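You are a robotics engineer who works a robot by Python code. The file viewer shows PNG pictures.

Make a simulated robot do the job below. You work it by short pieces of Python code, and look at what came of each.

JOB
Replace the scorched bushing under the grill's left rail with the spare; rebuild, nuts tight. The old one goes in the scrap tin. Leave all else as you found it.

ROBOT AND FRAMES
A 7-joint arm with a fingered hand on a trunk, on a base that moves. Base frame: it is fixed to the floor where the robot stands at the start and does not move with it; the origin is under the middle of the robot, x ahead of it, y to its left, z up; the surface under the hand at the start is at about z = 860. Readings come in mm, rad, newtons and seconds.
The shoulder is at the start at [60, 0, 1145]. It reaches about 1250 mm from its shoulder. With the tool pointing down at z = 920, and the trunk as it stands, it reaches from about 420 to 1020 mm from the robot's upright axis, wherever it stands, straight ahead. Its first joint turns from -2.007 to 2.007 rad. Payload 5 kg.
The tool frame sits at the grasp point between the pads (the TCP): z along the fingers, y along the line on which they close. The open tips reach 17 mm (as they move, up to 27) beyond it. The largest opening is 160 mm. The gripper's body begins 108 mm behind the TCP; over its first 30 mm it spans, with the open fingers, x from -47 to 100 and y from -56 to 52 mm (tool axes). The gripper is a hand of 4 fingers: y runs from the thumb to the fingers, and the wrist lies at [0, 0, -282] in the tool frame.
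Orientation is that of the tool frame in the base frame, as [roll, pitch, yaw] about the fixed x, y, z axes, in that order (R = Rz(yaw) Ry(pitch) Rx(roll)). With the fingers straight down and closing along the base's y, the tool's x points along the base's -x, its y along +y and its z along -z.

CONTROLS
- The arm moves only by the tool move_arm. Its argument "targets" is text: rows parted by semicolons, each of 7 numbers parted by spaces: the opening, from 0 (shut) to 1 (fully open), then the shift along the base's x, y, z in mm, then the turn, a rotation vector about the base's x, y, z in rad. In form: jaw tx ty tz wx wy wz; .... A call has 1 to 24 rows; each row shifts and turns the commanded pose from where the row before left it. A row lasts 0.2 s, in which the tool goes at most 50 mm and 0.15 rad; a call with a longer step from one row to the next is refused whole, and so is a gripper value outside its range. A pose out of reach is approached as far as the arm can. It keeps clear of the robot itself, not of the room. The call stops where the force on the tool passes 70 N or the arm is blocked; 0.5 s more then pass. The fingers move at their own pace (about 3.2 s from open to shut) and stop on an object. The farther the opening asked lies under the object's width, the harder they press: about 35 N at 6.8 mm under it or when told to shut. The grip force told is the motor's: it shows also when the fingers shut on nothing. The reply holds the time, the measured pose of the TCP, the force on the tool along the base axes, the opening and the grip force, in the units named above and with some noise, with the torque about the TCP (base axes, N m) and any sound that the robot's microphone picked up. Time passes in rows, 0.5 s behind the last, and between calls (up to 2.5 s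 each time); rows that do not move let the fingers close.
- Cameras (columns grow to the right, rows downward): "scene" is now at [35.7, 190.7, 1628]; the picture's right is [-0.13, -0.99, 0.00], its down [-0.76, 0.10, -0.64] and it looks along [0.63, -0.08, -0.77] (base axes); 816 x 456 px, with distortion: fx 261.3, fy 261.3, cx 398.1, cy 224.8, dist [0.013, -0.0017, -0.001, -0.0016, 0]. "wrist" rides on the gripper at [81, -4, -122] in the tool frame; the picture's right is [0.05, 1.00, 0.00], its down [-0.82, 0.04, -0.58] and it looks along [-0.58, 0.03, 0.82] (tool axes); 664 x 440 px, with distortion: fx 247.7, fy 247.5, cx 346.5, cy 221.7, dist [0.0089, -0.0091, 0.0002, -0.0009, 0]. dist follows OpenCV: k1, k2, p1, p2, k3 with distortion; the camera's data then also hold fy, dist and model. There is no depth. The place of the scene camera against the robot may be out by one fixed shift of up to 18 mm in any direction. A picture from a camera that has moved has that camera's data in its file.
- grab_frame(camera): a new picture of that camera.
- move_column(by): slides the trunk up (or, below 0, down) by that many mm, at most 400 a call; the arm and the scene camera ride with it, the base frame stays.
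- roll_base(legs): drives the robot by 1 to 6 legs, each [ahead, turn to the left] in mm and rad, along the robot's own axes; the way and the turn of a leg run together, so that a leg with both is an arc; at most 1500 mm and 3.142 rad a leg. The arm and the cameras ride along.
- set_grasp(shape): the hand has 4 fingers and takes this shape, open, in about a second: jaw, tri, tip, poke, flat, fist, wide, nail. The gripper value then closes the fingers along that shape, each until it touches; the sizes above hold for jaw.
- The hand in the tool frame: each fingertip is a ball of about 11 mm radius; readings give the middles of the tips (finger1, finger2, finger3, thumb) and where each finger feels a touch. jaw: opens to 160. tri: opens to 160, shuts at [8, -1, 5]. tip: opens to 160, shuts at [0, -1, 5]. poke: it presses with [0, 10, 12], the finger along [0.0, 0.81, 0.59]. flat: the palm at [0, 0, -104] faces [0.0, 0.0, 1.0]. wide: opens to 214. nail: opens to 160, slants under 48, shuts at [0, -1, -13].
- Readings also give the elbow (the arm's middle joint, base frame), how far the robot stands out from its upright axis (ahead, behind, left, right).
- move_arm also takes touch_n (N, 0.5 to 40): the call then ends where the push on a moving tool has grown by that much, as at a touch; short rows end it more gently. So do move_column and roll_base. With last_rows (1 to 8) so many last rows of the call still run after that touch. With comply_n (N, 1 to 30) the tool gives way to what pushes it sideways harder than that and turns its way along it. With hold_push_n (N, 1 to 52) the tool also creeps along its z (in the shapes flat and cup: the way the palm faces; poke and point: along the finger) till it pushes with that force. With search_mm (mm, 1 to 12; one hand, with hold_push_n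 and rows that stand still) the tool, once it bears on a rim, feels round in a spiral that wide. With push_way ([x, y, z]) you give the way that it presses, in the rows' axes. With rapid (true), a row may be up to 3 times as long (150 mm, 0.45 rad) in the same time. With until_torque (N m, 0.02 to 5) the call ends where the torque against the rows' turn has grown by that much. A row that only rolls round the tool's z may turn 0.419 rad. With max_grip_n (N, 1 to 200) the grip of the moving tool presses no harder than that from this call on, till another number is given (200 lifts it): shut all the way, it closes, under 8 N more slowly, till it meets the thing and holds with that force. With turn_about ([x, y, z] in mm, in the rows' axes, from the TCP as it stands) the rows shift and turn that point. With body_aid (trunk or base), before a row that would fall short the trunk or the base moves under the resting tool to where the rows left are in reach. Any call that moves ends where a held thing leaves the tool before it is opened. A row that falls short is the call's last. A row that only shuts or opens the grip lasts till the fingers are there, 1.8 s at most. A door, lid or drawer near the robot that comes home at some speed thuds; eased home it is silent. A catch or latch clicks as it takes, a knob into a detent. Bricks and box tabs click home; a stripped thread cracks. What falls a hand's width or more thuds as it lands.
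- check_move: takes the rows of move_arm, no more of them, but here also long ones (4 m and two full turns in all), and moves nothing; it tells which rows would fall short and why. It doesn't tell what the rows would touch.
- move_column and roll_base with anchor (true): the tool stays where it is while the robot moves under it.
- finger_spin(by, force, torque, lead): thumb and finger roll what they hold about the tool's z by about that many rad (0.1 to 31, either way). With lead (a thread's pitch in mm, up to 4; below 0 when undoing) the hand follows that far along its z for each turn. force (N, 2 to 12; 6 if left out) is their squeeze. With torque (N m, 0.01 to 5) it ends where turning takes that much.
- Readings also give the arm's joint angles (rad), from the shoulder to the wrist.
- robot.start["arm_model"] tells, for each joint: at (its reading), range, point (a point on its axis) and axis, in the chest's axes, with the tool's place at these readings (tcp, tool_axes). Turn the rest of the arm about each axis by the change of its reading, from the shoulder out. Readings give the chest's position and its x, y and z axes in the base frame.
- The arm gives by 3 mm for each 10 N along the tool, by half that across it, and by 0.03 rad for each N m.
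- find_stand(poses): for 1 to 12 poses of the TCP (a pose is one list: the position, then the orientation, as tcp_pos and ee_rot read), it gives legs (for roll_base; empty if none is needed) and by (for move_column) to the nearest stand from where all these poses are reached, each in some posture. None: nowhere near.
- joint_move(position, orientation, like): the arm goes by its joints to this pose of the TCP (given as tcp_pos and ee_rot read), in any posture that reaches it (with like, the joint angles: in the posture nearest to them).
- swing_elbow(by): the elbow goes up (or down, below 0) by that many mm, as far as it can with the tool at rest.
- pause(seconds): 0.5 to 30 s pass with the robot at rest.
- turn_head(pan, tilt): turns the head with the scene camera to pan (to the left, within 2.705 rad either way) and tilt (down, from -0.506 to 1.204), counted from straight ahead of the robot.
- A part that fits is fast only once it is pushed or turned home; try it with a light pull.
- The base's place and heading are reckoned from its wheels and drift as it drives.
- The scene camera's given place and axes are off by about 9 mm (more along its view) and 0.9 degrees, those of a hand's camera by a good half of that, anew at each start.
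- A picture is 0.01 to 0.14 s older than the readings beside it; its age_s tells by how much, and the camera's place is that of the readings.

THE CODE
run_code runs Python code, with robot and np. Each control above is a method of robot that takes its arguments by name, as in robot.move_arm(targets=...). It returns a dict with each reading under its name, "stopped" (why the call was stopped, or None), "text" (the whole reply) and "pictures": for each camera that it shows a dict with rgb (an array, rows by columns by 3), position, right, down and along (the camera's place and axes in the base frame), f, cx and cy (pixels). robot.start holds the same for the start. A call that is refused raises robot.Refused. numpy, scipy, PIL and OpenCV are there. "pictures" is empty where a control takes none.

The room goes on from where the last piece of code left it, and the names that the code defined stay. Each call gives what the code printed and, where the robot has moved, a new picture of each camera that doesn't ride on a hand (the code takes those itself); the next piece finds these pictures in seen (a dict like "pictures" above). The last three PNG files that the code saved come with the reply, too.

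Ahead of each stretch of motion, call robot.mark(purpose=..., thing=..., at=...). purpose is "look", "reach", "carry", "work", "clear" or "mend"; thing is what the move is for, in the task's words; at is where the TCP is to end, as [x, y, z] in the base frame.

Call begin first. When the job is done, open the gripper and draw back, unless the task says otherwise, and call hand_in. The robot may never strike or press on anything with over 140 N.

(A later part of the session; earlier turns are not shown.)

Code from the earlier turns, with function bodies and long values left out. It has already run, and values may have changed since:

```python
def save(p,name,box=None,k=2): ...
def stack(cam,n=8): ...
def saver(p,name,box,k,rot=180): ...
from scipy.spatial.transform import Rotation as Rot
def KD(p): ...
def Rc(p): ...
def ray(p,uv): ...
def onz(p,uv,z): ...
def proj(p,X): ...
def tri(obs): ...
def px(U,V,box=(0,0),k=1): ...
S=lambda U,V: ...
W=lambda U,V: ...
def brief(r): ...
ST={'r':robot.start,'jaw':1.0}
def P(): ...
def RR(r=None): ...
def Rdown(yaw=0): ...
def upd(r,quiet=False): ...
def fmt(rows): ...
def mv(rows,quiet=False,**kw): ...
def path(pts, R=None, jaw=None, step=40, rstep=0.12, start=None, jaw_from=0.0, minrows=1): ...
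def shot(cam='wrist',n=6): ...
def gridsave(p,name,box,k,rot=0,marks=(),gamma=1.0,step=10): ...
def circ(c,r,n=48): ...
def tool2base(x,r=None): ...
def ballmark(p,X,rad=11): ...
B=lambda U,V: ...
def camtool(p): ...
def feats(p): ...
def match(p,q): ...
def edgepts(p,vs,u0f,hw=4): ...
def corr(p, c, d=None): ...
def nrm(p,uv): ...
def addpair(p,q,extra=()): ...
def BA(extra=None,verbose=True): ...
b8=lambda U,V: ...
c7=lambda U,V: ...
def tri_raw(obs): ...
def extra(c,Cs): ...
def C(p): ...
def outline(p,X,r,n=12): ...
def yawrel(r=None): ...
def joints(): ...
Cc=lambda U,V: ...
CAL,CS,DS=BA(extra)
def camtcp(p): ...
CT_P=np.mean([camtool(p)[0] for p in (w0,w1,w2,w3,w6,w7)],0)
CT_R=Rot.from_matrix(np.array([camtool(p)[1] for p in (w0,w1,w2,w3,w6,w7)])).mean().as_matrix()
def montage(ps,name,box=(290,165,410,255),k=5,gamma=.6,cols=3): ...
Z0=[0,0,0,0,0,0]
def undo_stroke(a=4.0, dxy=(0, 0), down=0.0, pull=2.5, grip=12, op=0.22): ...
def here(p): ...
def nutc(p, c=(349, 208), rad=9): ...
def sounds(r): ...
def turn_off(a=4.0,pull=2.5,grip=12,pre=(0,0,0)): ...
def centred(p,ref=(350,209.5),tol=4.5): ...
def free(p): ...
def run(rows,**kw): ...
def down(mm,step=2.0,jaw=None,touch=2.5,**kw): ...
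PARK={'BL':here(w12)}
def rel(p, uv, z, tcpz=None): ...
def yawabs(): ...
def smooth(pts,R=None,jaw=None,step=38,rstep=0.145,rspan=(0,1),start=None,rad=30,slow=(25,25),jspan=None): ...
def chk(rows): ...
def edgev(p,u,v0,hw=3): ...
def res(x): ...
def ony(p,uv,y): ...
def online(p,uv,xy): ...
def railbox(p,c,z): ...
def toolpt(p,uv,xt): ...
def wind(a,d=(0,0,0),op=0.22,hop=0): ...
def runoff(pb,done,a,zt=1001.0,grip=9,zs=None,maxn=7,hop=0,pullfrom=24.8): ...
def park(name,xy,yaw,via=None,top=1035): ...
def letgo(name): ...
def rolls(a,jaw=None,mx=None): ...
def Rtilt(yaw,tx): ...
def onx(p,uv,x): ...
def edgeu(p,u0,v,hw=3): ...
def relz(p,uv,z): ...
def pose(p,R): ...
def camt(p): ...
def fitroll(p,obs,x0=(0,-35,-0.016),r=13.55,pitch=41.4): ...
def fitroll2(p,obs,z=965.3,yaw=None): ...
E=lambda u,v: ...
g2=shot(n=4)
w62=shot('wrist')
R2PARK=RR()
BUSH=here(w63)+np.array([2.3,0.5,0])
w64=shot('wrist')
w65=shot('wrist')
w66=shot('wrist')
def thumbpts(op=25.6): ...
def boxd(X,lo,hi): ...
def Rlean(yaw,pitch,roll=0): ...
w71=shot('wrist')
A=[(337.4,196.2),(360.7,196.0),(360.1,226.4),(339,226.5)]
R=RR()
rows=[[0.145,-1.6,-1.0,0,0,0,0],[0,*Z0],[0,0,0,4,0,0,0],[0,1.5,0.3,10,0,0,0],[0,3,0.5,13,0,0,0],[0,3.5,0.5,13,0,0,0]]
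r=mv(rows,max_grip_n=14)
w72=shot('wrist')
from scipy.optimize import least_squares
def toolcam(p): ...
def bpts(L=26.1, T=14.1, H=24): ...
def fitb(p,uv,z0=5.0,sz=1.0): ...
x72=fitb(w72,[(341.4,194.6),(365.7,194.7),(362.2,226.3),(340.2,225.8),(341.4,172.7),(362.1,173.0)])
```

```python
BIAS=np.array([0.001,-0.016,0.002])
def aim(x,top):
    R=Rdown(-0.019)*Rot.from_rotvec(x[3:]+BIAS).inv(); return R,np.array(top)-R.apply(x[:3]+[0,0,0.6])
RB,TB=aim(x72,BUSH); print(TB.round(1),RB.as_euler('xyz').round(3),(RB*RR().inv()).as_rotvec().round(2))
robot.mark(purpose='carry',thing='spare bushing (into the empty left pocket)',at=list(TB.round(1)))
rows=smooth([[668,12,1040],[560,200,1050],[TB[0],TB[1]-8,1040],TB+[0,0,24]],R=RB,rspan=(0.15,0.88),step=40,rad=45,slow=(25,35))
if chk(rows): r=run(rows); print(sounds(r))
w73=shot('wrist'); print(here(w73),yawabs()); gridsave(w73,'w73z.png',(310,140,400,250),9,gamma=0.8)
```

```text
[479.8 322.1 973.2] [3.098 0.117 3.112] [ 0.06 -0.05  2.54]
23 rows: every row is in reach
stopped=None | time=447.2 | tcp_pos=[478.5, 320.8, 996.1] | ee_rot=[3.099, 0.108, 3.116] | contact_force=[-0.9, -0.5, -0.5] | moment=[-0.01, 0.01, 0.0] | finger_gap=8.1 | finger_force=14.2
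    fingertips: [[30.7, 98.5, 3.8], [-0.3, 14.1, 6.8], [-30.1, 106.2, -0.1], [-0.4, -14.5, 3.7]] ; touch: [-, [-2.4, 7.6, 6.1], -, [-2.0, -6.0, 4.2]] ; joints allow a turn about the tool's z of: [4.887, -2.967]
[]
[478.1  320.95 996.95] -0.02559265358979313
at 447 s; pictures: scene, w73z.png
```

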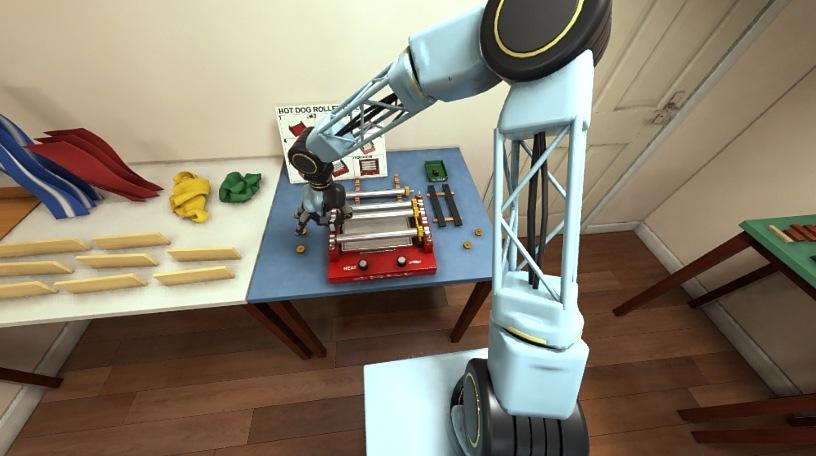

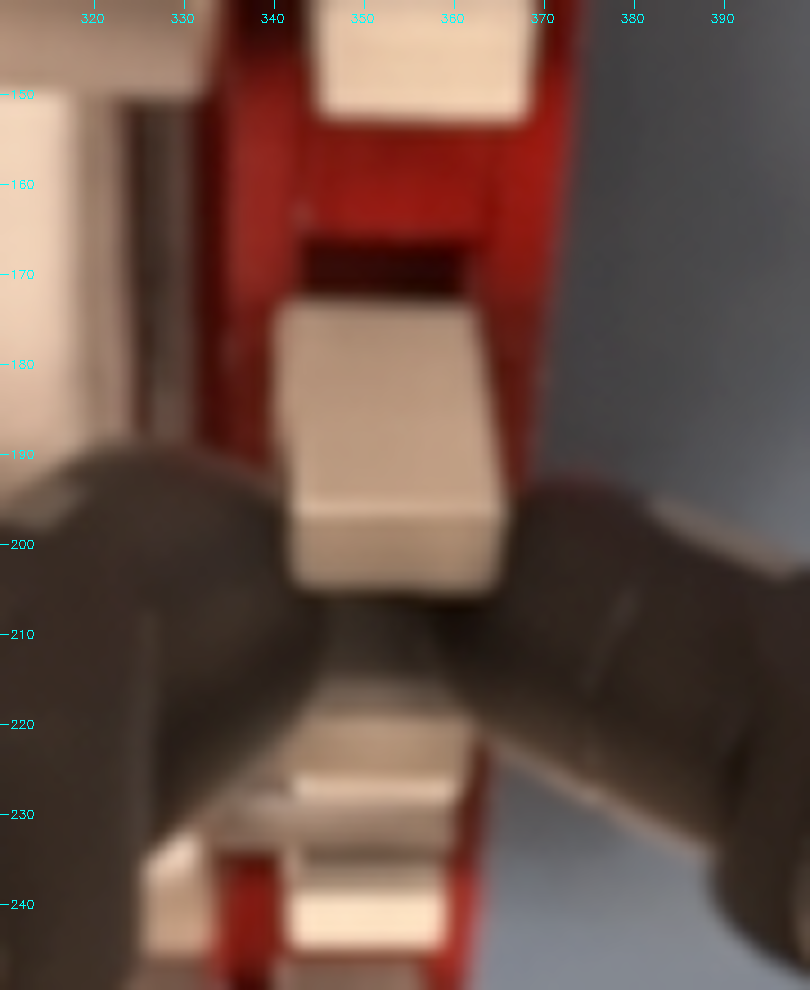

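```python
x73=fitb(w73,[(342,196.3),(366,196.6),(362.3,226.3),(340.5,225.8),(340.6,173),(362.0,173.2)],z0=4)
R=RR(); Rb=R*Rot.from_rotvec(x73[3:]+BIAS); top=R.apply(x73[:3]+[0,0,.6])
print('bushing tilt vs wanted',(Rb*Rdown(-0.019).inv()).as_rotvec().round(3),'top',top.round(1),'bottom',(top+Rb.apply([0,0,24])).round(1))
print('w66: pocket front',rel(w66,(348.3,165),955).round(1),'nb1 back',rel(w66,(350.5,150),969).round(1),'nb3 back',rel(w66,(345.7,246.3),969).round(1))
print('w64: centre (-0.5,0.4) nb1 back',rel(w64,(352.5,162.5),969).round(1),'nb3 back',rel(w64,(347,267.6),969).round(1))
print('w73: pocket front',rel(w73,(352.6,166.2),955).round(1),'nb1 back',rel(w73,(356.5,153),969).round(1),'nb3 back',rel(w73,(350,245),969).round(1))
print('wall edges',[rel(w73,uv,955).round(1) for uv in [(334.3,165),(372.3,165)]], 'w64',[rel(w64,uv,955).round(1) for uv in [(330,180),(371.5,180)]])
print('bottom front edge direct',rel(w73,(351.3,173.1),here(w73)[2]+top[2]-24).round(1))
```

```text
pos [-1.7  2.1  3.9] rot [ 0.066  0.182 -0.006] sd [0.346 0.097 0.582 0.008 0.008 0.007] res [ 0.2  0.1 -0.3 -0.1 -0.5 -0.1  0.4  0.5  0.2 -0.1 -0.  -0.1]
bushing tilt vs wanted [-0.023  0.059 -0.   ] top [ 2.2  2.2 -4.2] bottom [  0.8   1.7 -28.2]
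w66: pocket front [-11.   -1.2 -48.9] nb1 back [-27.5  -0.2 -34.9] nb3 back [ 57.6  -1.3 -34.9]
w64: centre (-0.5,0.4) nb1 back [-29.9   0.8  -7.5] nb3 back [55.2 -0.1 -7.5]
w73: pocket front [ -9.2   3.6 -42. ] nb1 back [-26.3   4.7 -28. ] nb3 back [ 58.6   3.4 -28. ]
wall edges [array([-10. ,  -9.5, -42. ]), array([-10.3,  17.8, -42. ])] w64 [array([-11.7, -13.2, -21.5]), array([-12.5,  14.1, -21.5])]
bottom front edge direct [-11.6   2.  -28.2]
at 447 s; pictures: none, as the robot has not moved
```

```python
r=mv([[0,0.4,0.8,-5,0.012,-0.023,0],[0,0.4,0.8,-5,0.011,-0.022,0]],touch_n=2)
w74=shot('wrist'); print(here(w74),yawabs()); gridsave(w74,'w74z.png',(310,140,400,260),9,gamma=0.7)
```

```text
stopped=None | time=448.0 | tcp_pos=[479.4, 322.1, 988.2] | ee_rot=[3.072, 0.154, 3.11] | contact_force=[0.2, 0.4, 0.3] | moment=[0.01, -0.03, -0.03] | finger_gap=8.1 | finger_force=14.5
    fingertips: [[30.7, 98.5, 3.8], [-0.3, 14.1, 6.8], [-30.1, 106.2, -0.1], [-0.4, -14.5, 3.7]] ; touch: [-, [-2.2, 7.3, 6.4], -, [-1.8, -6.5, 4.8]] ; joints allow a turn about the tool's z of: [4.887, -2.967]
[478.65 322.35 988.35] -0.031592653589793365
at 448 s; pictures: scene, w74z.png
```

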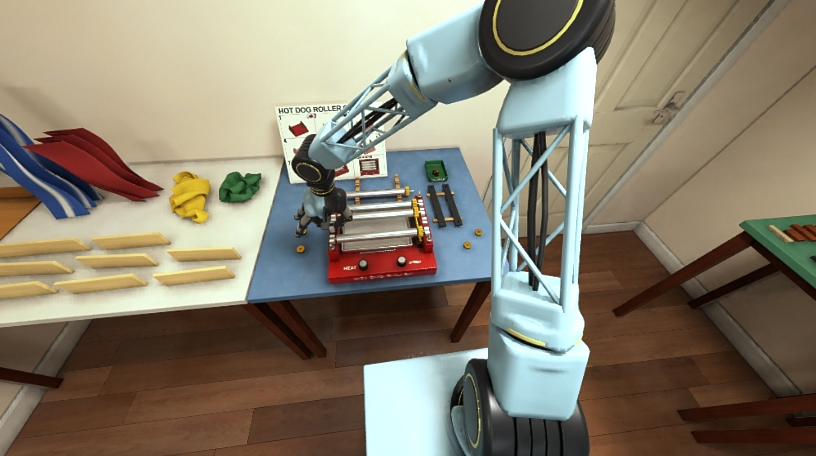

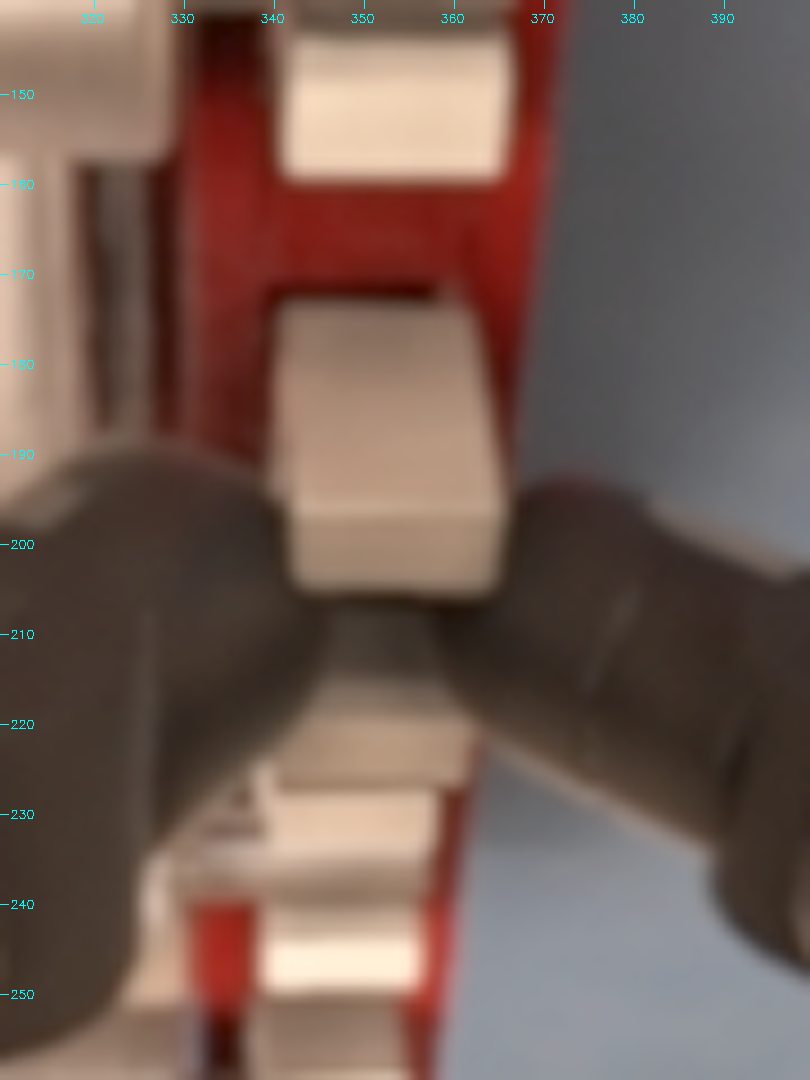

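```python
x74=fitb(w74,[(342,196.3),(366,196.6),(361.7,227.2),(340.2,227.0),(340.6,172.8),(362.0,173.2)],z0=4)
R=RR(); Rb=R*Rot.from_rotvec(x74[3:]+BIAS); top=R.apply(x74[:3]+[0,0,.6])
print('bushing tilt vs wanted',(Rb*Rdown(-0.019).inv()).as_rotvec().round(3),'top',top.round(1),'bottom',(top+Rb.apply([0,0,24])).round(1))
print('pocket front',rel(w74,(349.8,170.8),955).round(1),rel(w74,(349.8,170.8),957).round(1),'nb1 back',(rel(w74,(353.3,159.8),969)+[29.3,-.5,0]).round(1),'nb3 back',(rel(w74,(347.3,249.9),969)+[-55.7,.5,0]).round(1))
print('bottom front edge direct',rel(w74,(351.3,173.0),here(w74)[2]+top[2]-24).round(1))
```

```text
pos [-0.9  1.9  2.2] rot [0.068 0.169 0.004] sd [0.342 0.096 0.574 0.008 0.008 0.007] res [ 0.1  0.  -0.1 -0.  -0.2 -0.2  0.2 -0.1  0.   0.1  0.   0.1]
bushing tilt vs wanted [ 0.001 -0.001 -0.013] top [ 1.3  2.1 -2.5] bottom [  1.3   2.1 -26.5]
pocket front [ -9.1   2.  -33.4] [-10.4   1.8 -31.4] nb1 back [  3.5   2.1 -19.4] nb3 back [  3.7   1.9 -19.4]
bottom front edge direct [-11.8   2.5 -26.5]
at 448 s; pictures: none, as the robot has not moved
```

```python
robot.mark(purpose='work',thing='spare bushing (seat it in the pocket)',at=[480.3,322,974])
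rows=[[0,1.5,-0.5,-1,0,0,0.008]]+[[0,0,0,-1.5,0,0,0]]*10
r=mv(rows,touch_n=2.5); print(sounds(r))
w75=shot('wrist'); print(here(w75),yawabs()); gridsave(w75,'w75z.png',(310,140,400,270),8,gamma=0.7)
```

```text
stopped=stopped in row 4: the force on the tool changed by as much as was asked; the commanded pose now lies on the row's line, as far along as the tool got | time=449.3 | tcp_pos=[482.5, 322.9, 986.1] | ee_rot=[3.073, 0.162, 3.12] | contact_force=[-0.3, -0.1, 1.7] | moment=[0.02, -0.03, 0.0] | finger_gap=8.2 | finger_force=14.3
    fingertips: [[30.7, 98.5, 3.8], [-0.3, 14.1, 6.8], [-30.1, 106.2, -0.1], [-0.4, -14.5, 3.7]] ; touch: [-, [-2.0, 8.4, 6.5], -, [-1.8, -5.9, 4.4]] ; joints allow a turn about the tool's z of: [4.887, -2.967]
[]
[481.65 322.6  986.05] -0.02159265358979313
at 449 s; pictures: scene, w75z.png
```

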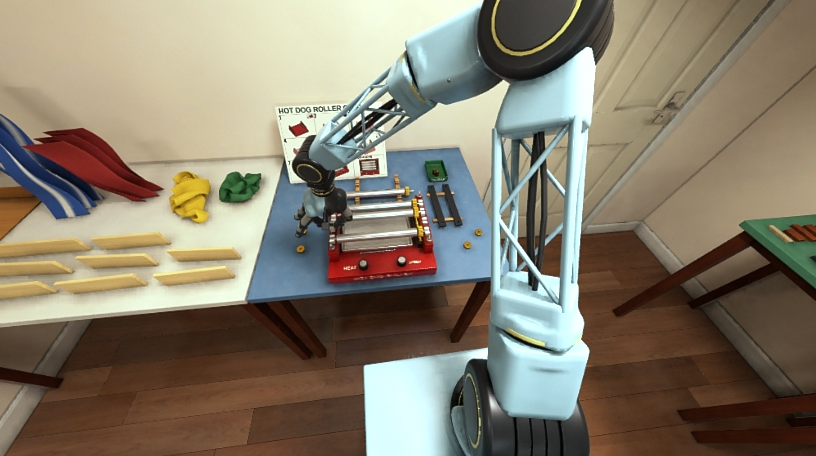

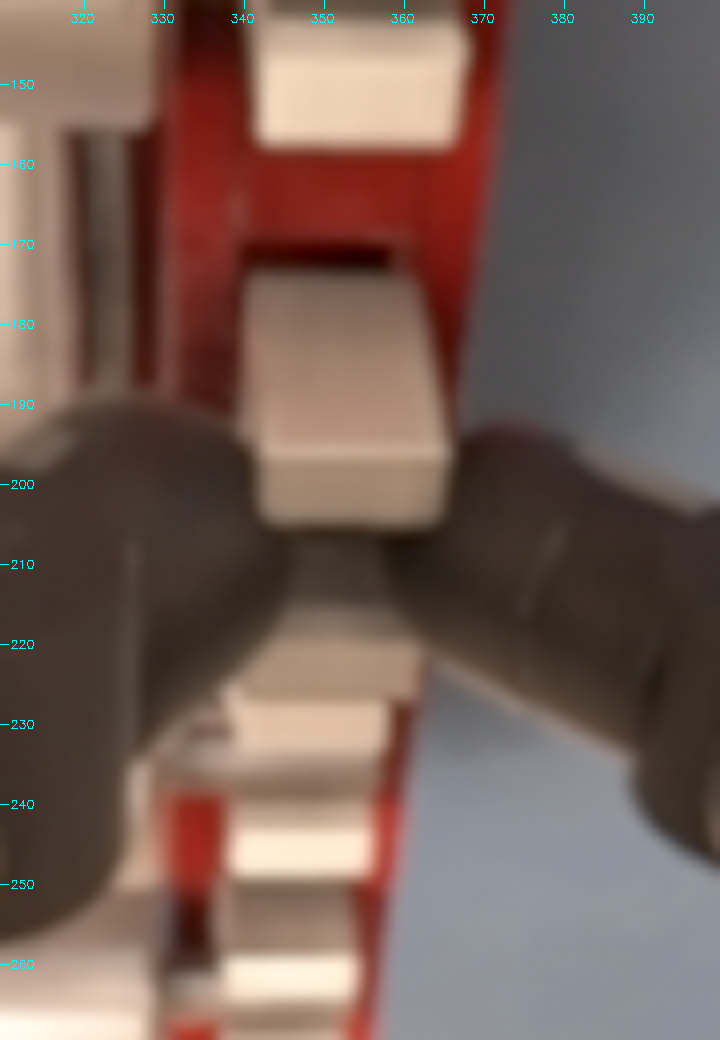

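```python
print(rel(w75,(350.1,169.5),959.5).round(1),rel(w75,(351.3,172.8),959.5).round(1))
rows=[[0,-0.8,-0.3,0.8,0,0,0],[0,-1.2,-0.4,0,0,0,0]]+[[0,0,0,-1.2,0,0,0]]*3+[[0,0,0,-1.6,0,0,0]]*7
r=mv(rows,touch_n=3); print(sounds(r))
w76=shot('wrist'); print(here(w76),yawabs()); gridsave(w76,'w76z.png',(310,140,400,270),8,gamma=0.7)
```

```text
[-14.3   1.4 -26.5] [-11.8   2.3 -26.5]
stopped=stopped in row 11: the force on the tool changed by as much as was asked; the commanded pose now lies on the row's line, as far along as the tool got | time=452.0 | tcp_pos=[478.0, 321.3, 977.9] | ee_rot=[3.071, 0.164, 3.119] | contact_force=[-1.2, -0.5, 1.6] | moment=[0.03, -0.03, 0.01] | finger_gap=8.1 | finger_force=14.1
    fingertips: [[30.7, 98.5, 3.8], [-0.3, 14.1, 6.8], [-30.1, 106.2, -0.1], [-0.4, -14.5, 3.7]] ; touch: [-, [-1.0, 8.1, 7.5], -, [-1.3, -7.0, 4.0]] ; joints allow a turn about the tool's z of: [4.887, -2.967]
[]
[478.3  321.25 977.7 ] -0.022592653589793024
at 452 s; pictures: scene, w76z.png
```

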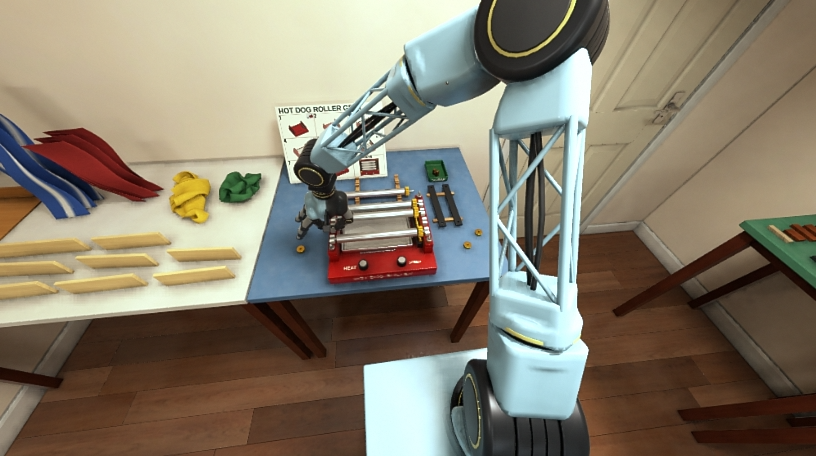

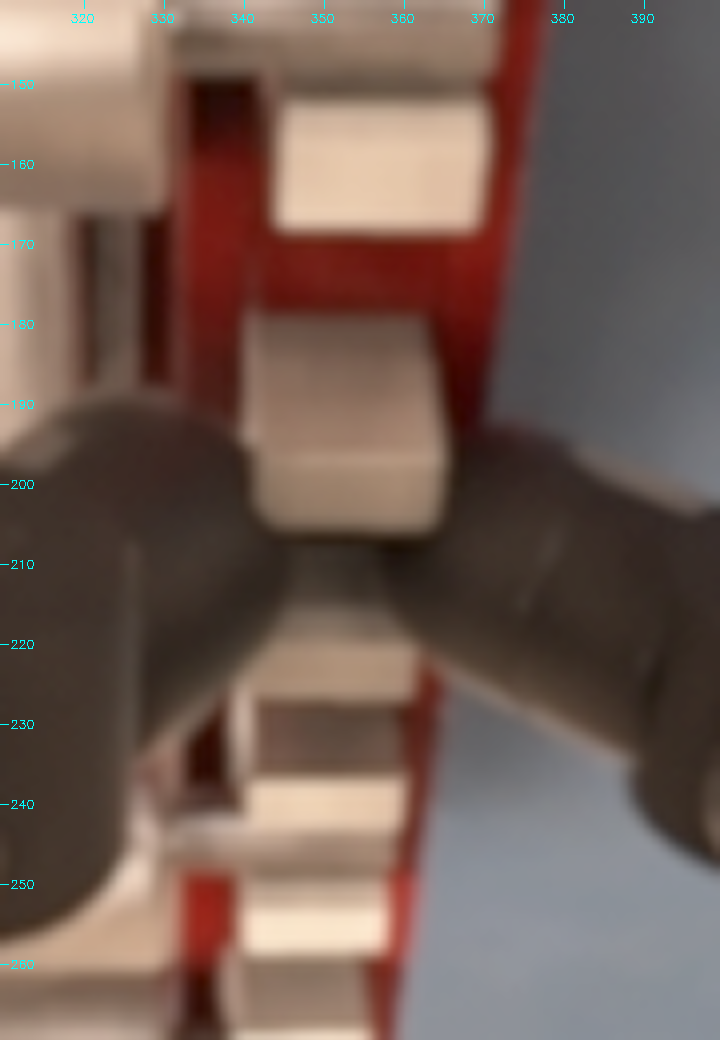

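```python
robot.mark(purpose='clear',thing='spare bushing',at=[478.5,321.5,1000])
r=mv([[0.13,0,0,0.5,0,0,0],[0.13,0,0,6,0,0,0],[0.13,0,0,14,0,0,0]]); print(sounds(r))
w77=shot('wrist'); print(here(w77),yawabs()); gridsave(w77,'w77z.png',(310,110,400,270),7,gamma=0.8)
s77=shot('scene'); save(s77,'s77.png',box=(310,170,450,270),k=8)
```

```text
stopped=None | time=453.9 | tcp_pos=[478.2, 324.1, 998.4] | ee_rot=[3.071, 0.164, 3.119] | contact_force=[-0.3, -0.9, 1.2] | moment=[-0.02, 0.0, 0.02] | finger_gap=22.6 | finger_force=0.1
    fingertips: [[29.8, 123.3, -12.0], [-0.4, 21.1, 6.3], [-29.8, 124.3, -14.5], [0.3, -23.2, 3.8]] ; joints allow a turn about the tool's z of: [4.887, -2.967]
[]
[478.95 322.7  997.9 ] -0.022592653589793024
at 454 s; pictures: scene, w77z.png, s77.png
```

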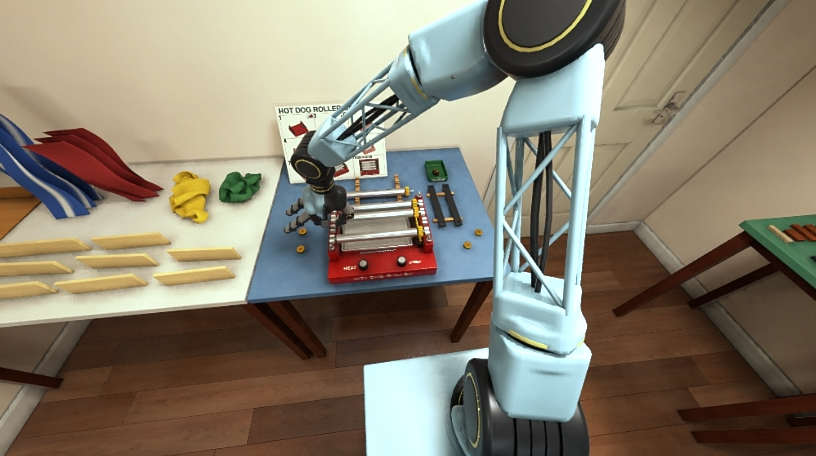

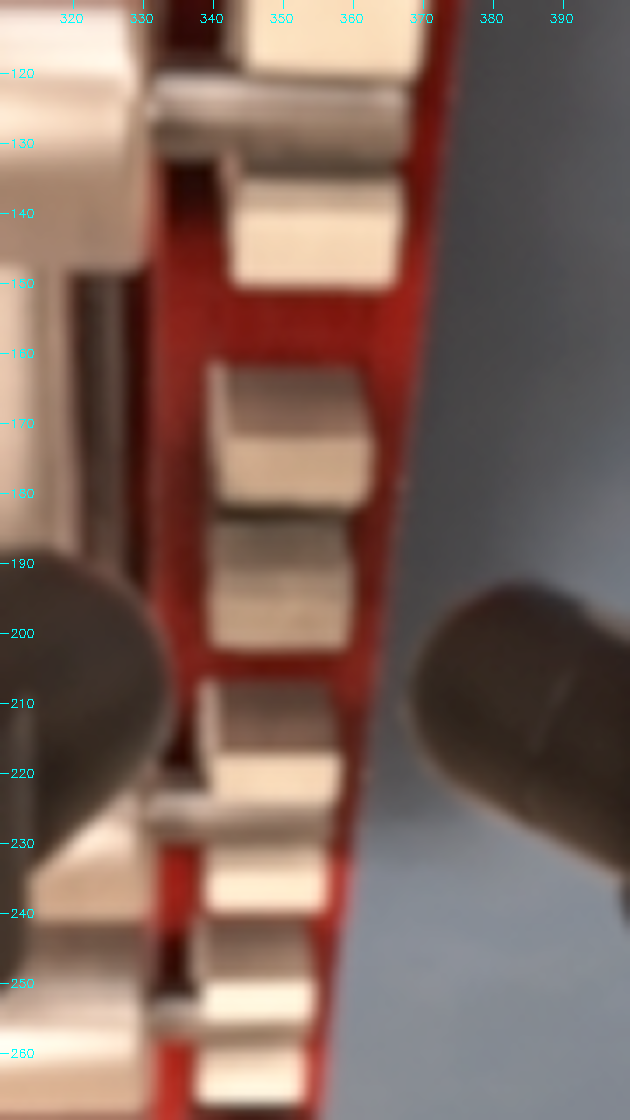

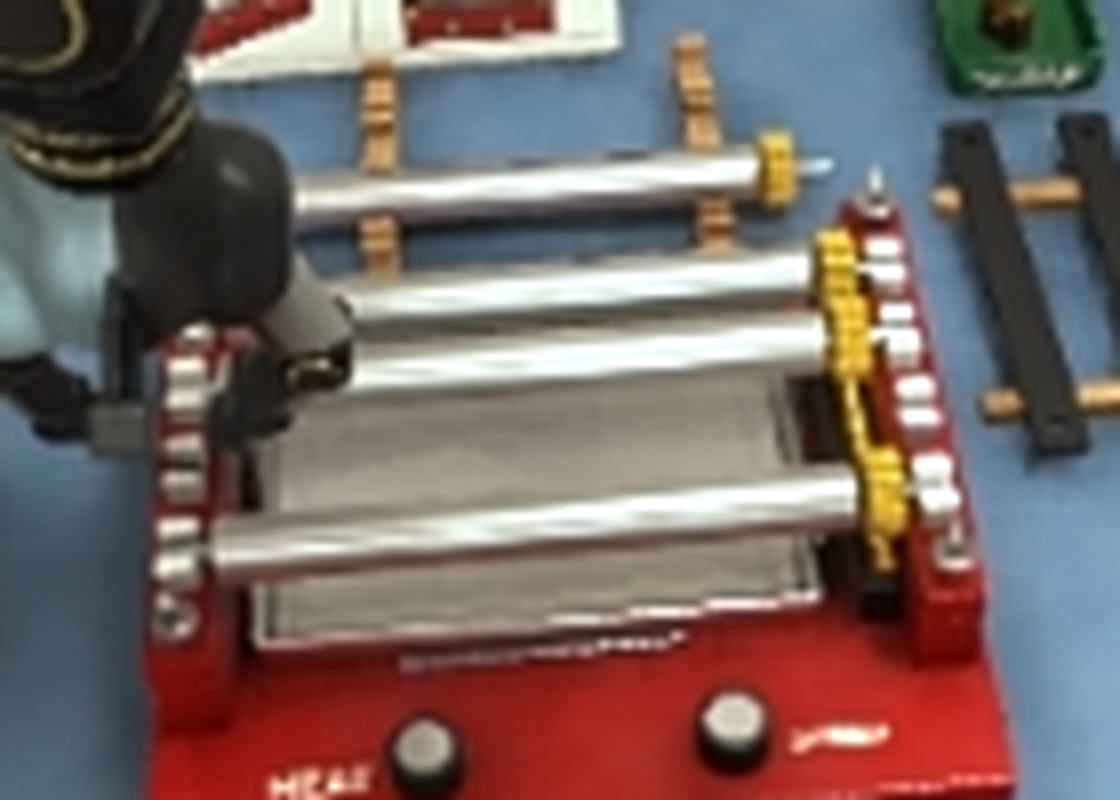

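```python
p=w77
def vedge(p,u0,u1,v0,v1,sgn):
    g=p['rgb'][v0:v1+1,u0:u1+1,1].astype(float).mean(1); d=sgn*np.diff(g); i=np.argmax(d); i=min(max(i,1),len(d)-2)
    return v0+i+.5+(d[i-1]-d[i+1])/(2*(d[i-1]-2*d[i]+d[i+1]))
E={'1back':(354,vedge(p,346,362,146,155,-1)),'2base':(350.5,vedge(p,344,357,158,166,1)),'2top':(352,vedge(p,345,359,168,175,1)),'2back':(350,vedge(p,344,356,198,205,-1)),
   '3base':(348,vedge(p,343,354,204,210,1)),'3top':(349,vedge(p,343,355,213,221,1)),'3back':(347.5,vedge(p,342,353,236,243,-1)),'4top':(346,vedge(p,341,351,246,253,1)),'4back':(345.5,vedge(p,341,350,263,271,-1))}
for k,uv in E.items(): print(k,round(uv[1],1),rel(p,uv,959.5 if 'base' in k else 971.5).round(1))
for n in '23':
    b=rel(p,E[n+'base'],959.5); zs=np.arange(965,982,.1); xs=[rel(p,E[n+'top'],z)[0] for z in zs]; print(n,'height above wall',(zs[np.argmin(abs(np.array(xs)-b[0]))]-959.5).round(1))
```

```text
1back 150.3 [-28.1   3.1 -26.4]
2base 162.0 [-12.7   2.5 -38.4]
2top 172.2 [-12.4   2.7 -26.4]
2back 202.2 [ 13.5   2.6 -26.4]
3base 206.7 [ 28.4   2.3 -38.4]
3top 217.4 [ 28.9   2.5 -26.4]
3back 239.6 [ 55.    2.3 -26.4]
4top 249.8 [ 68.7   1.5 -26.4]
4back 267.1 [ 95.2   1.9 -26.4]
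2 height above wall 12.5
3 height above wall 12.5
at 454 s; pictures: none, as the robot has not moved
```

```python
robot.mark(purpose='reach',thing='second roller',at=list(PARK['roller2'].round(1)))
rows=smooth([[478,320,1020],[470,298,1035]],R=Rdown(-0.25),step=25,slow=(8,8),rspan=(0.3,1))
r=mv(rows,quiet=True)
r=robot.set_grasp(shape='jaw'); upd(r,True); ST['jaw']=1.0
T=PARK['roller2']
rows=smooth([[436,185,1040],T+[0,0,28]],R=R2PARK,jaw=0.22,step=22,rspan=(0,0.9),rad=40)
if chk(rows): r=mv(rows)
w78=shot('wrist'); print(here(w78),yawabs(),T); save(w78,'w78.png',k=2)
```

```text
13 rows: every row is in reach
stopped=None | time=459.6 | tcp_pos=[432.6, 166.8, 998.5] | ee_rot=[2.669, -0.003, 1.561] | contact_force=[-0.4, 0.4, -0.1] | moment=[0.02, 0.02, -0.01] | finger_gap=35.7 | finger_force=0.1
    fingertips: [[29.9, 28.8, 6.1], [0.3, 28.1, 5.7], [-30.3, 28.3, 6.3], [0.2, -31.4, 3.7]] ; joints allow a turn about the tool's z of: [3.84, -4.712]
[431.55 167.2  998.15] -1.5805926535897932 [432.4  169.15 971.05]
at 460 s; pictures: scene, w78.png
```

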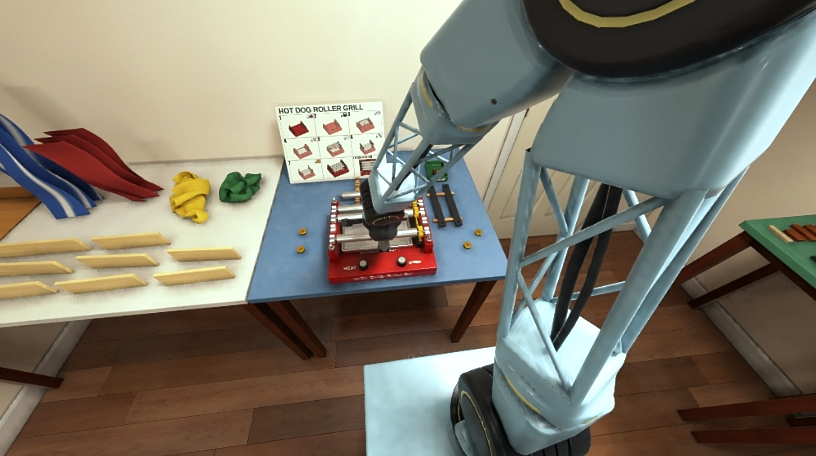

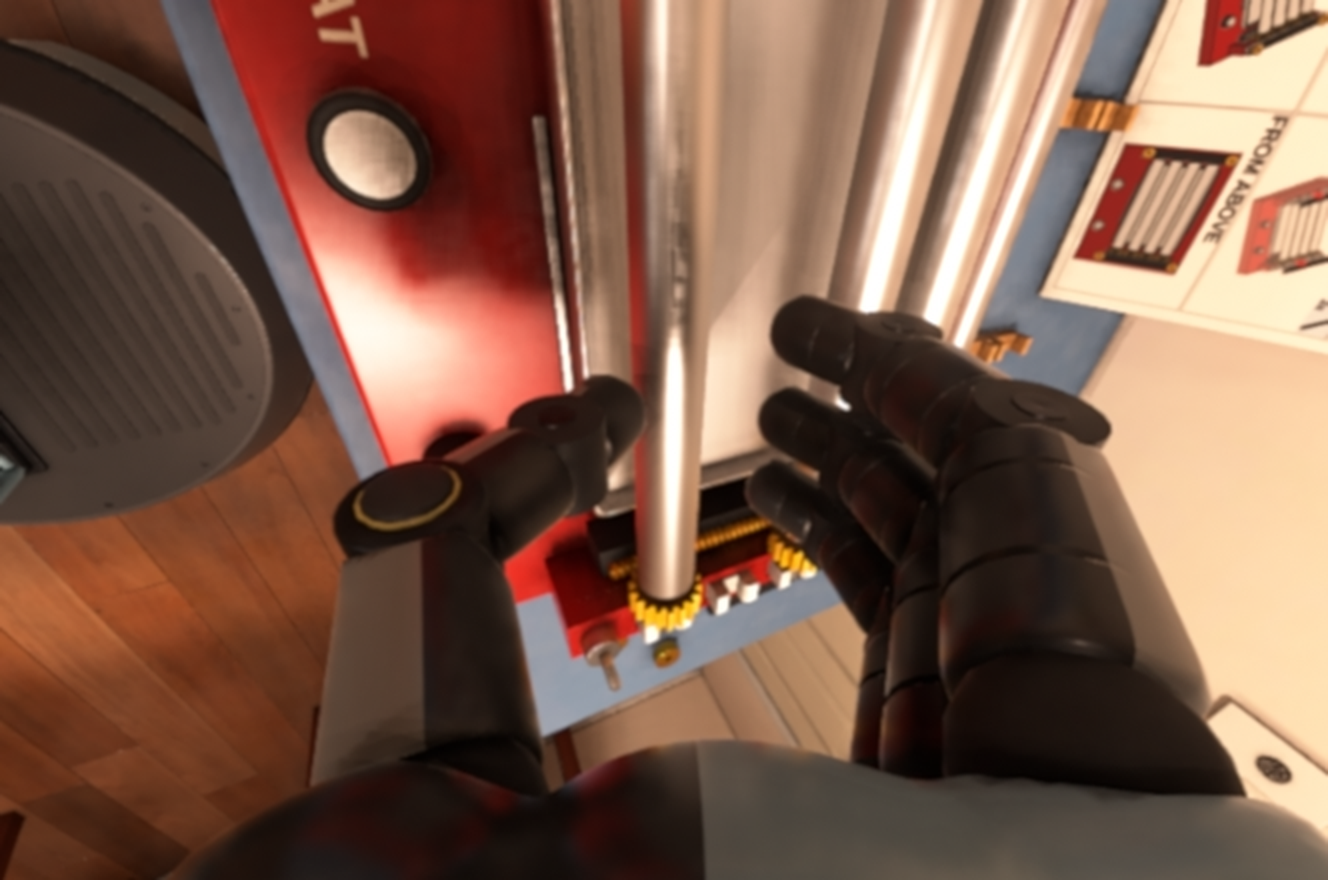

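```python
d=T-here(w78)+[0,0,-0.7]
rows=[[0.22,-0.5,d[1]/2,d[2]*.3,0,0,0],[0.22,0,d[1]/2,d[2]*.3,0,0,0],[0.22,0,0,d[2]*.22,0,0,0],[0.22,d[0]+.5,0,d[2]*.18,0,0,0]]
r=mv(rows,touch_n=3)
if not r['stopped']: r=mv([[0,*Z0],[0,*Z0]],max_grip_n=20)
w79=shot('wrist'); print(here(w79),yawabs()); montage([w79,w62,g2],'m.png',box=(250,140,450,380),k=3,gamma=.8)
```

```text
stopped=None | time=461.1 | tcp_pos=[435.2, 170.3, 972.2] | ee_rot=[2.668, 0.0, 1.561] | contact_force=[0.4, 0.4, 0.2] | moment=[0.02, 0.05, -0.03] | finger_gap=35.5 | finger_force=0.1
    fingertips: [[29.9, 28.8, 6.1], [0.3, 28.1, 5.7], [-30.3, 28.3, 6.3], [-0.3, -30.0, 4.4]] ; joints allow a turn about the tool's z of: [1.047, -4.887]
stopped=None | time=462.8 | tcp_pos=[435.2, 170.6, 971.9] | ee_rot=[2.668, 0.0, 1.563] | contact_force=[-0.3, 0.2, -0.3] | moment=[0.01, 0.02, -0.01] | finger_gap=23.4 | finger_force=20.1
    mean force: [-0.02, -0.19, 0.39] ; fingertips: [[29.6, 21.0, 6.4], [-0.6, 22.9, 6.0], [-30.4, 21.6, 5.1], [0.2, -23.0, 3.8]] ; touch: [[30.1, 13.4, 7.8], [-0.2, 12.3, 6.3], [-30.5, 12.8, 6.2], [0.3, -13.6, 6.8]] ; joints allow a turn about the tool's z of: [1.047, -4.887]
[434.15 171.05 971.8 ] -1.5785926535897932
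at 463 s; pictures: scene, m.png
```

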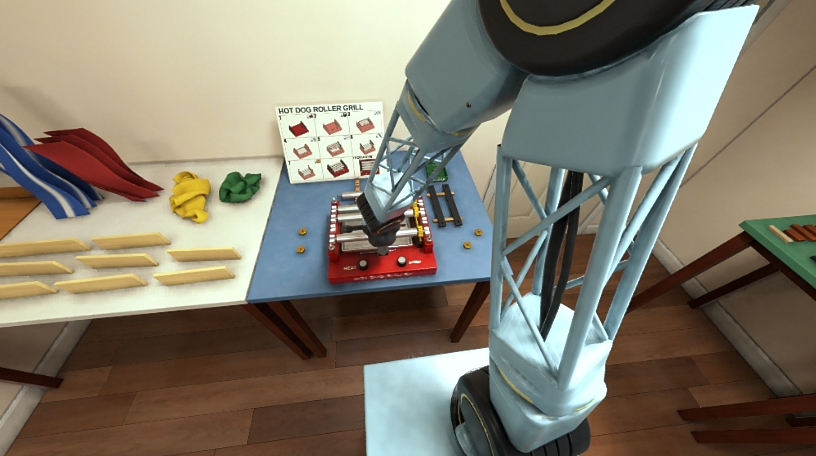

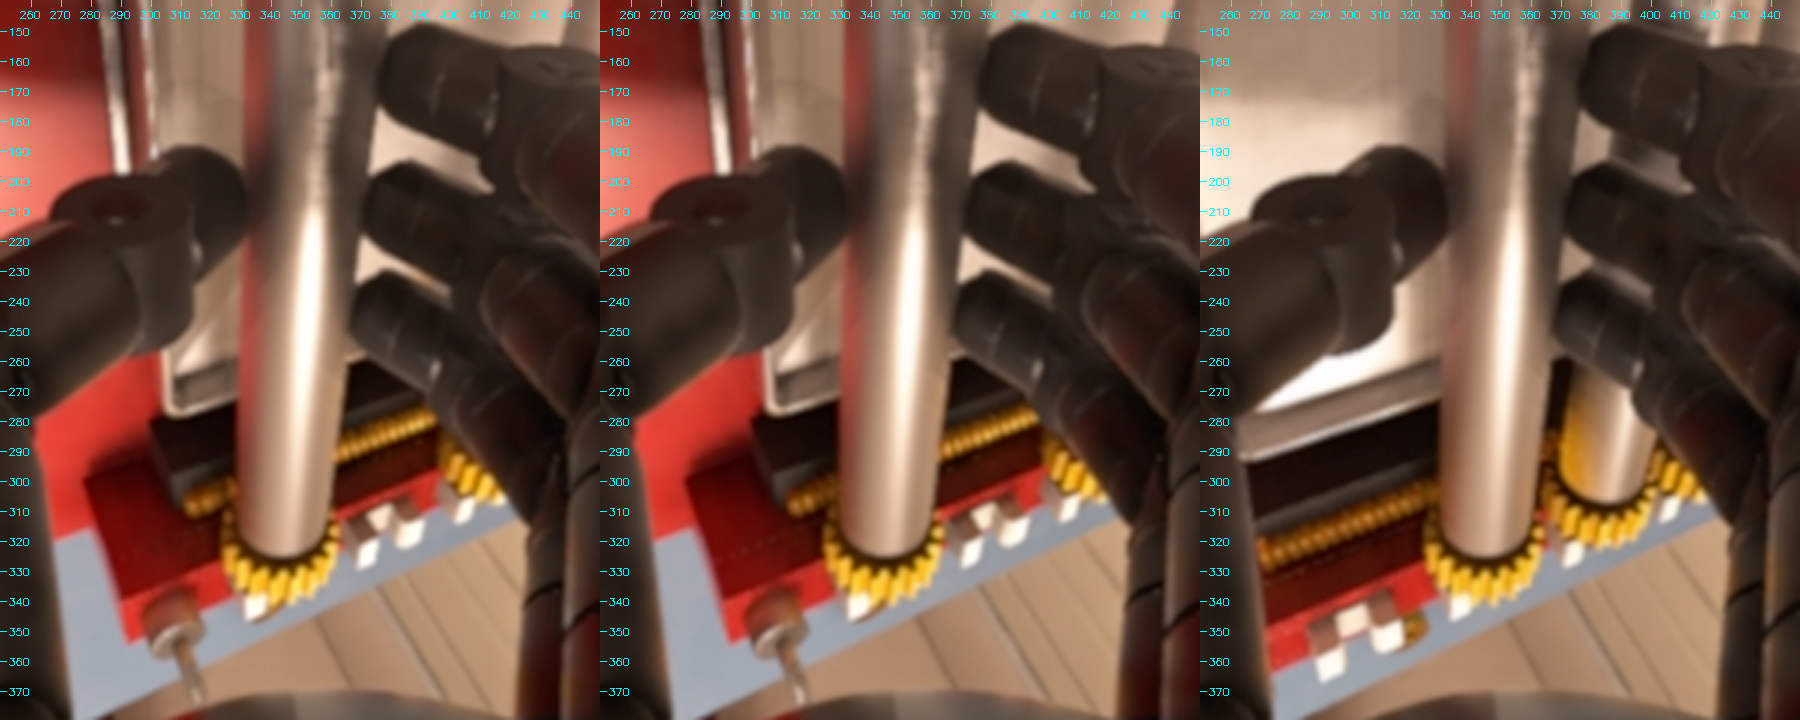

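```python
robot.mark(purpose='carry',thing='second roller (back to its own seat)',at=[475.5,169.5,971])
p0=P()
rows=[[0,0,0,3,0,0,0],[0,0,0,6,0,0,0],[0,1,0,7,0,0,0],[0,9,-.2,3,0,0,0],[0,15,-.3,0,0,0,0],[0,12,-.2,-1,0,0,0],[0,3.5,0,-3,0,0,-0.002],[0,0.3,0,-3,0,0,-0.002]]
r=mv(rows); print(sounds(r))
w80=shot('wrist'); print(here(w80),yawabs()); montage([w80,g2],'m.png',box=(270,260,430,380),k=6,gamma=.8)
s80=shot('scene'); save(s80,'s80.png',box=(310,170,450,270),k=8)
```

```text
stopped=None | time=464.6 | tcp_pos=[474.6, 168.7, 983.1] | ee_rot=[2.67, 0.0, 1.564] | contact_force=[-0.2, 0.4, -2.8] | moment=[0.02, 0.0, 0.02] | finger_gap=23.3 | finger_force=19.9
    fingertips: [[29.6, 21.0, 6.4], [-0.6, 22.9, 6.0], [-29.5, 20.8, 5.7], [0.2, -23.0, 3.8]] ; touch: [[30.0, 12.6, 6.7], [0.1, 12.5, 7.0], [-30.1, 13.3, 6.9], [0.0, -12.9, 6.0]] ; joints allow a turn about the tool's z of: [3.84, -4.712]
[]
[474.   169.5  983.15] -1.577592653589793
at 465 s; pictures: scene, m.png, s80.png
```

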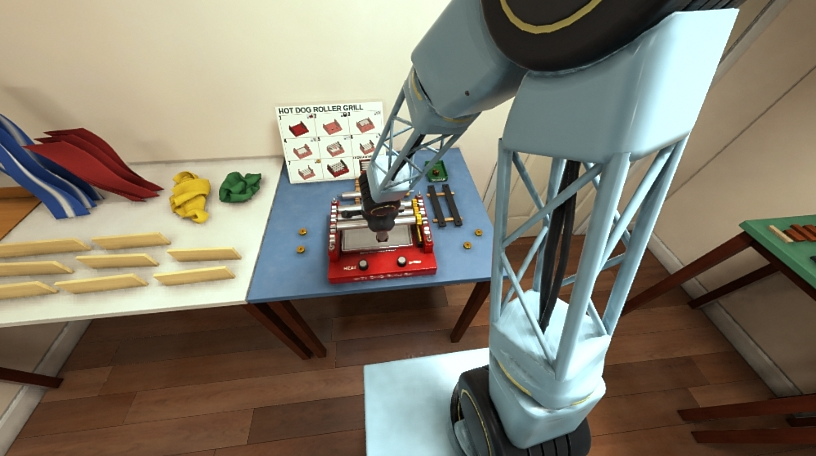

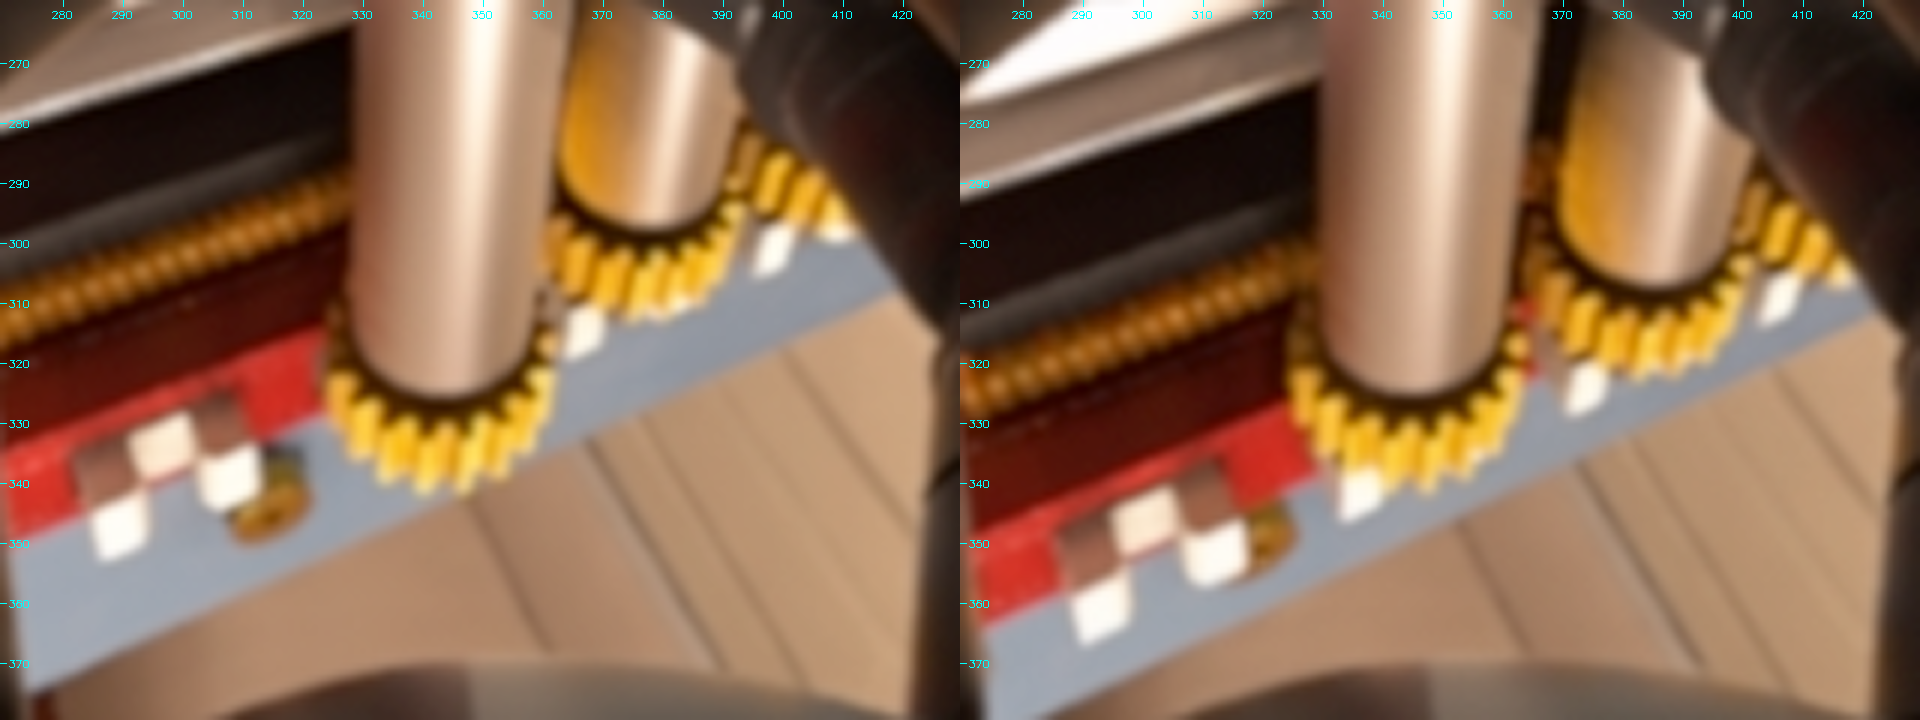

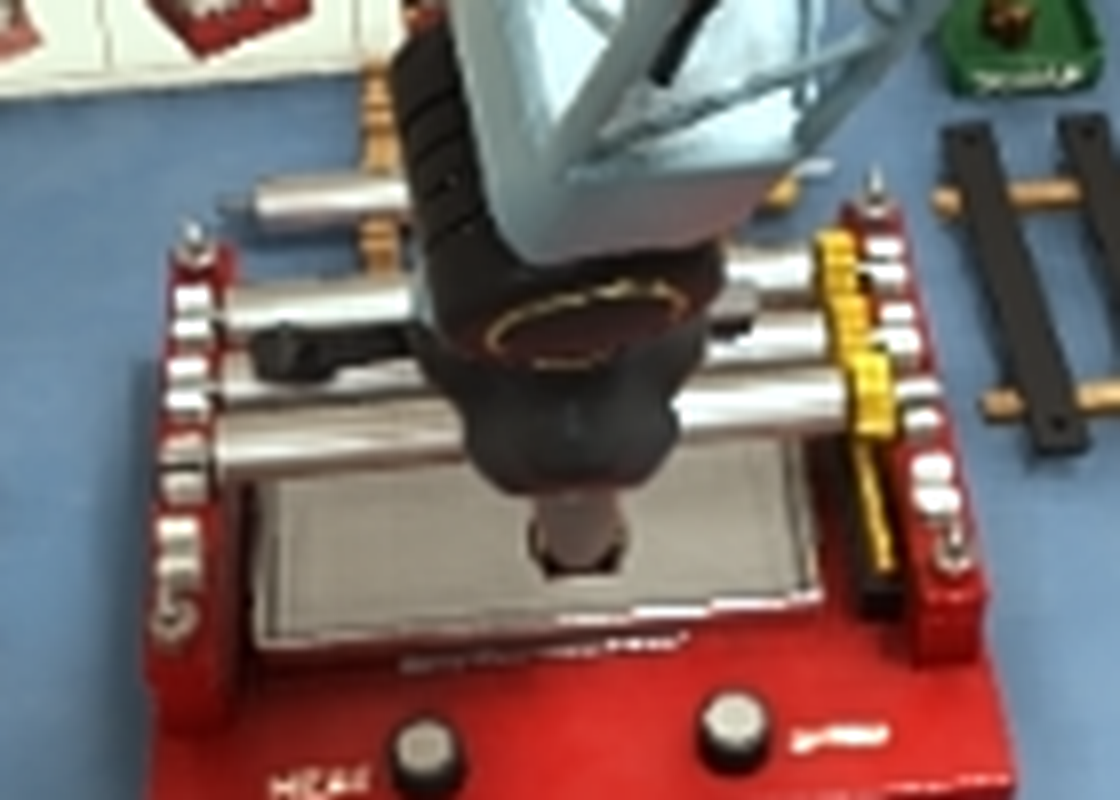

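```python
def m2uv(x,y,i,box=(270,260),k=6,w=960): return ((x-i*w)/k+box[0]-.5+.5/k,y/k+box[1]-.5+.5/k)
for a,b in [((119,528),(1100,612)),((230,481),(1214,559)),((585,334),(1586,390)),((773,253),(1779,300))]:
    ra=rel(w80,m2uv(*a,0),971.5); rb=rel(g2,m2uv(*b,1),971.5); print(ra.round(1),rb.round(1),'move',(ra-rb).round(1))
print(g2['r']['ee_rot'],w80['r']['ee_rot'],(Rot.from_matrix(Rc(g2).T)*Rot.from_matrix(Rc(w80).T).inv()).as_rotvec().round(4))
def redges(p,v,u0=320,u1=390):
    return [edgeu(p,v,u0,u1)] 
montage([w80,g2],'m.png',box=(310,0,410,60),k=8,gamma=.8)
```

```text
[ -47.6 -141.3  -11.7] [ -49.8 -141.4    0.9] move [  2.2   0.1 -12.6]
[ -30.  -141.7  -11.7] [ -32.3 -141.5    0.9] move [  2.3  -0.2 -12.6]
[  34.4 -144.1  -11.7] [  33.3 -143.4    0.9] move [  1.1  -0.7 -12.6]
[  74.7 -144.5  -11.7] [  73.7 -143.7    0.9] move [  0.9  -0.8 -12.6]
[2.666, 0.0, 1.551] [2.67, 0.0, 1.564] [ 0.0011 -0.0037 -0.0108]
at 465 s; pictures: m.png
```

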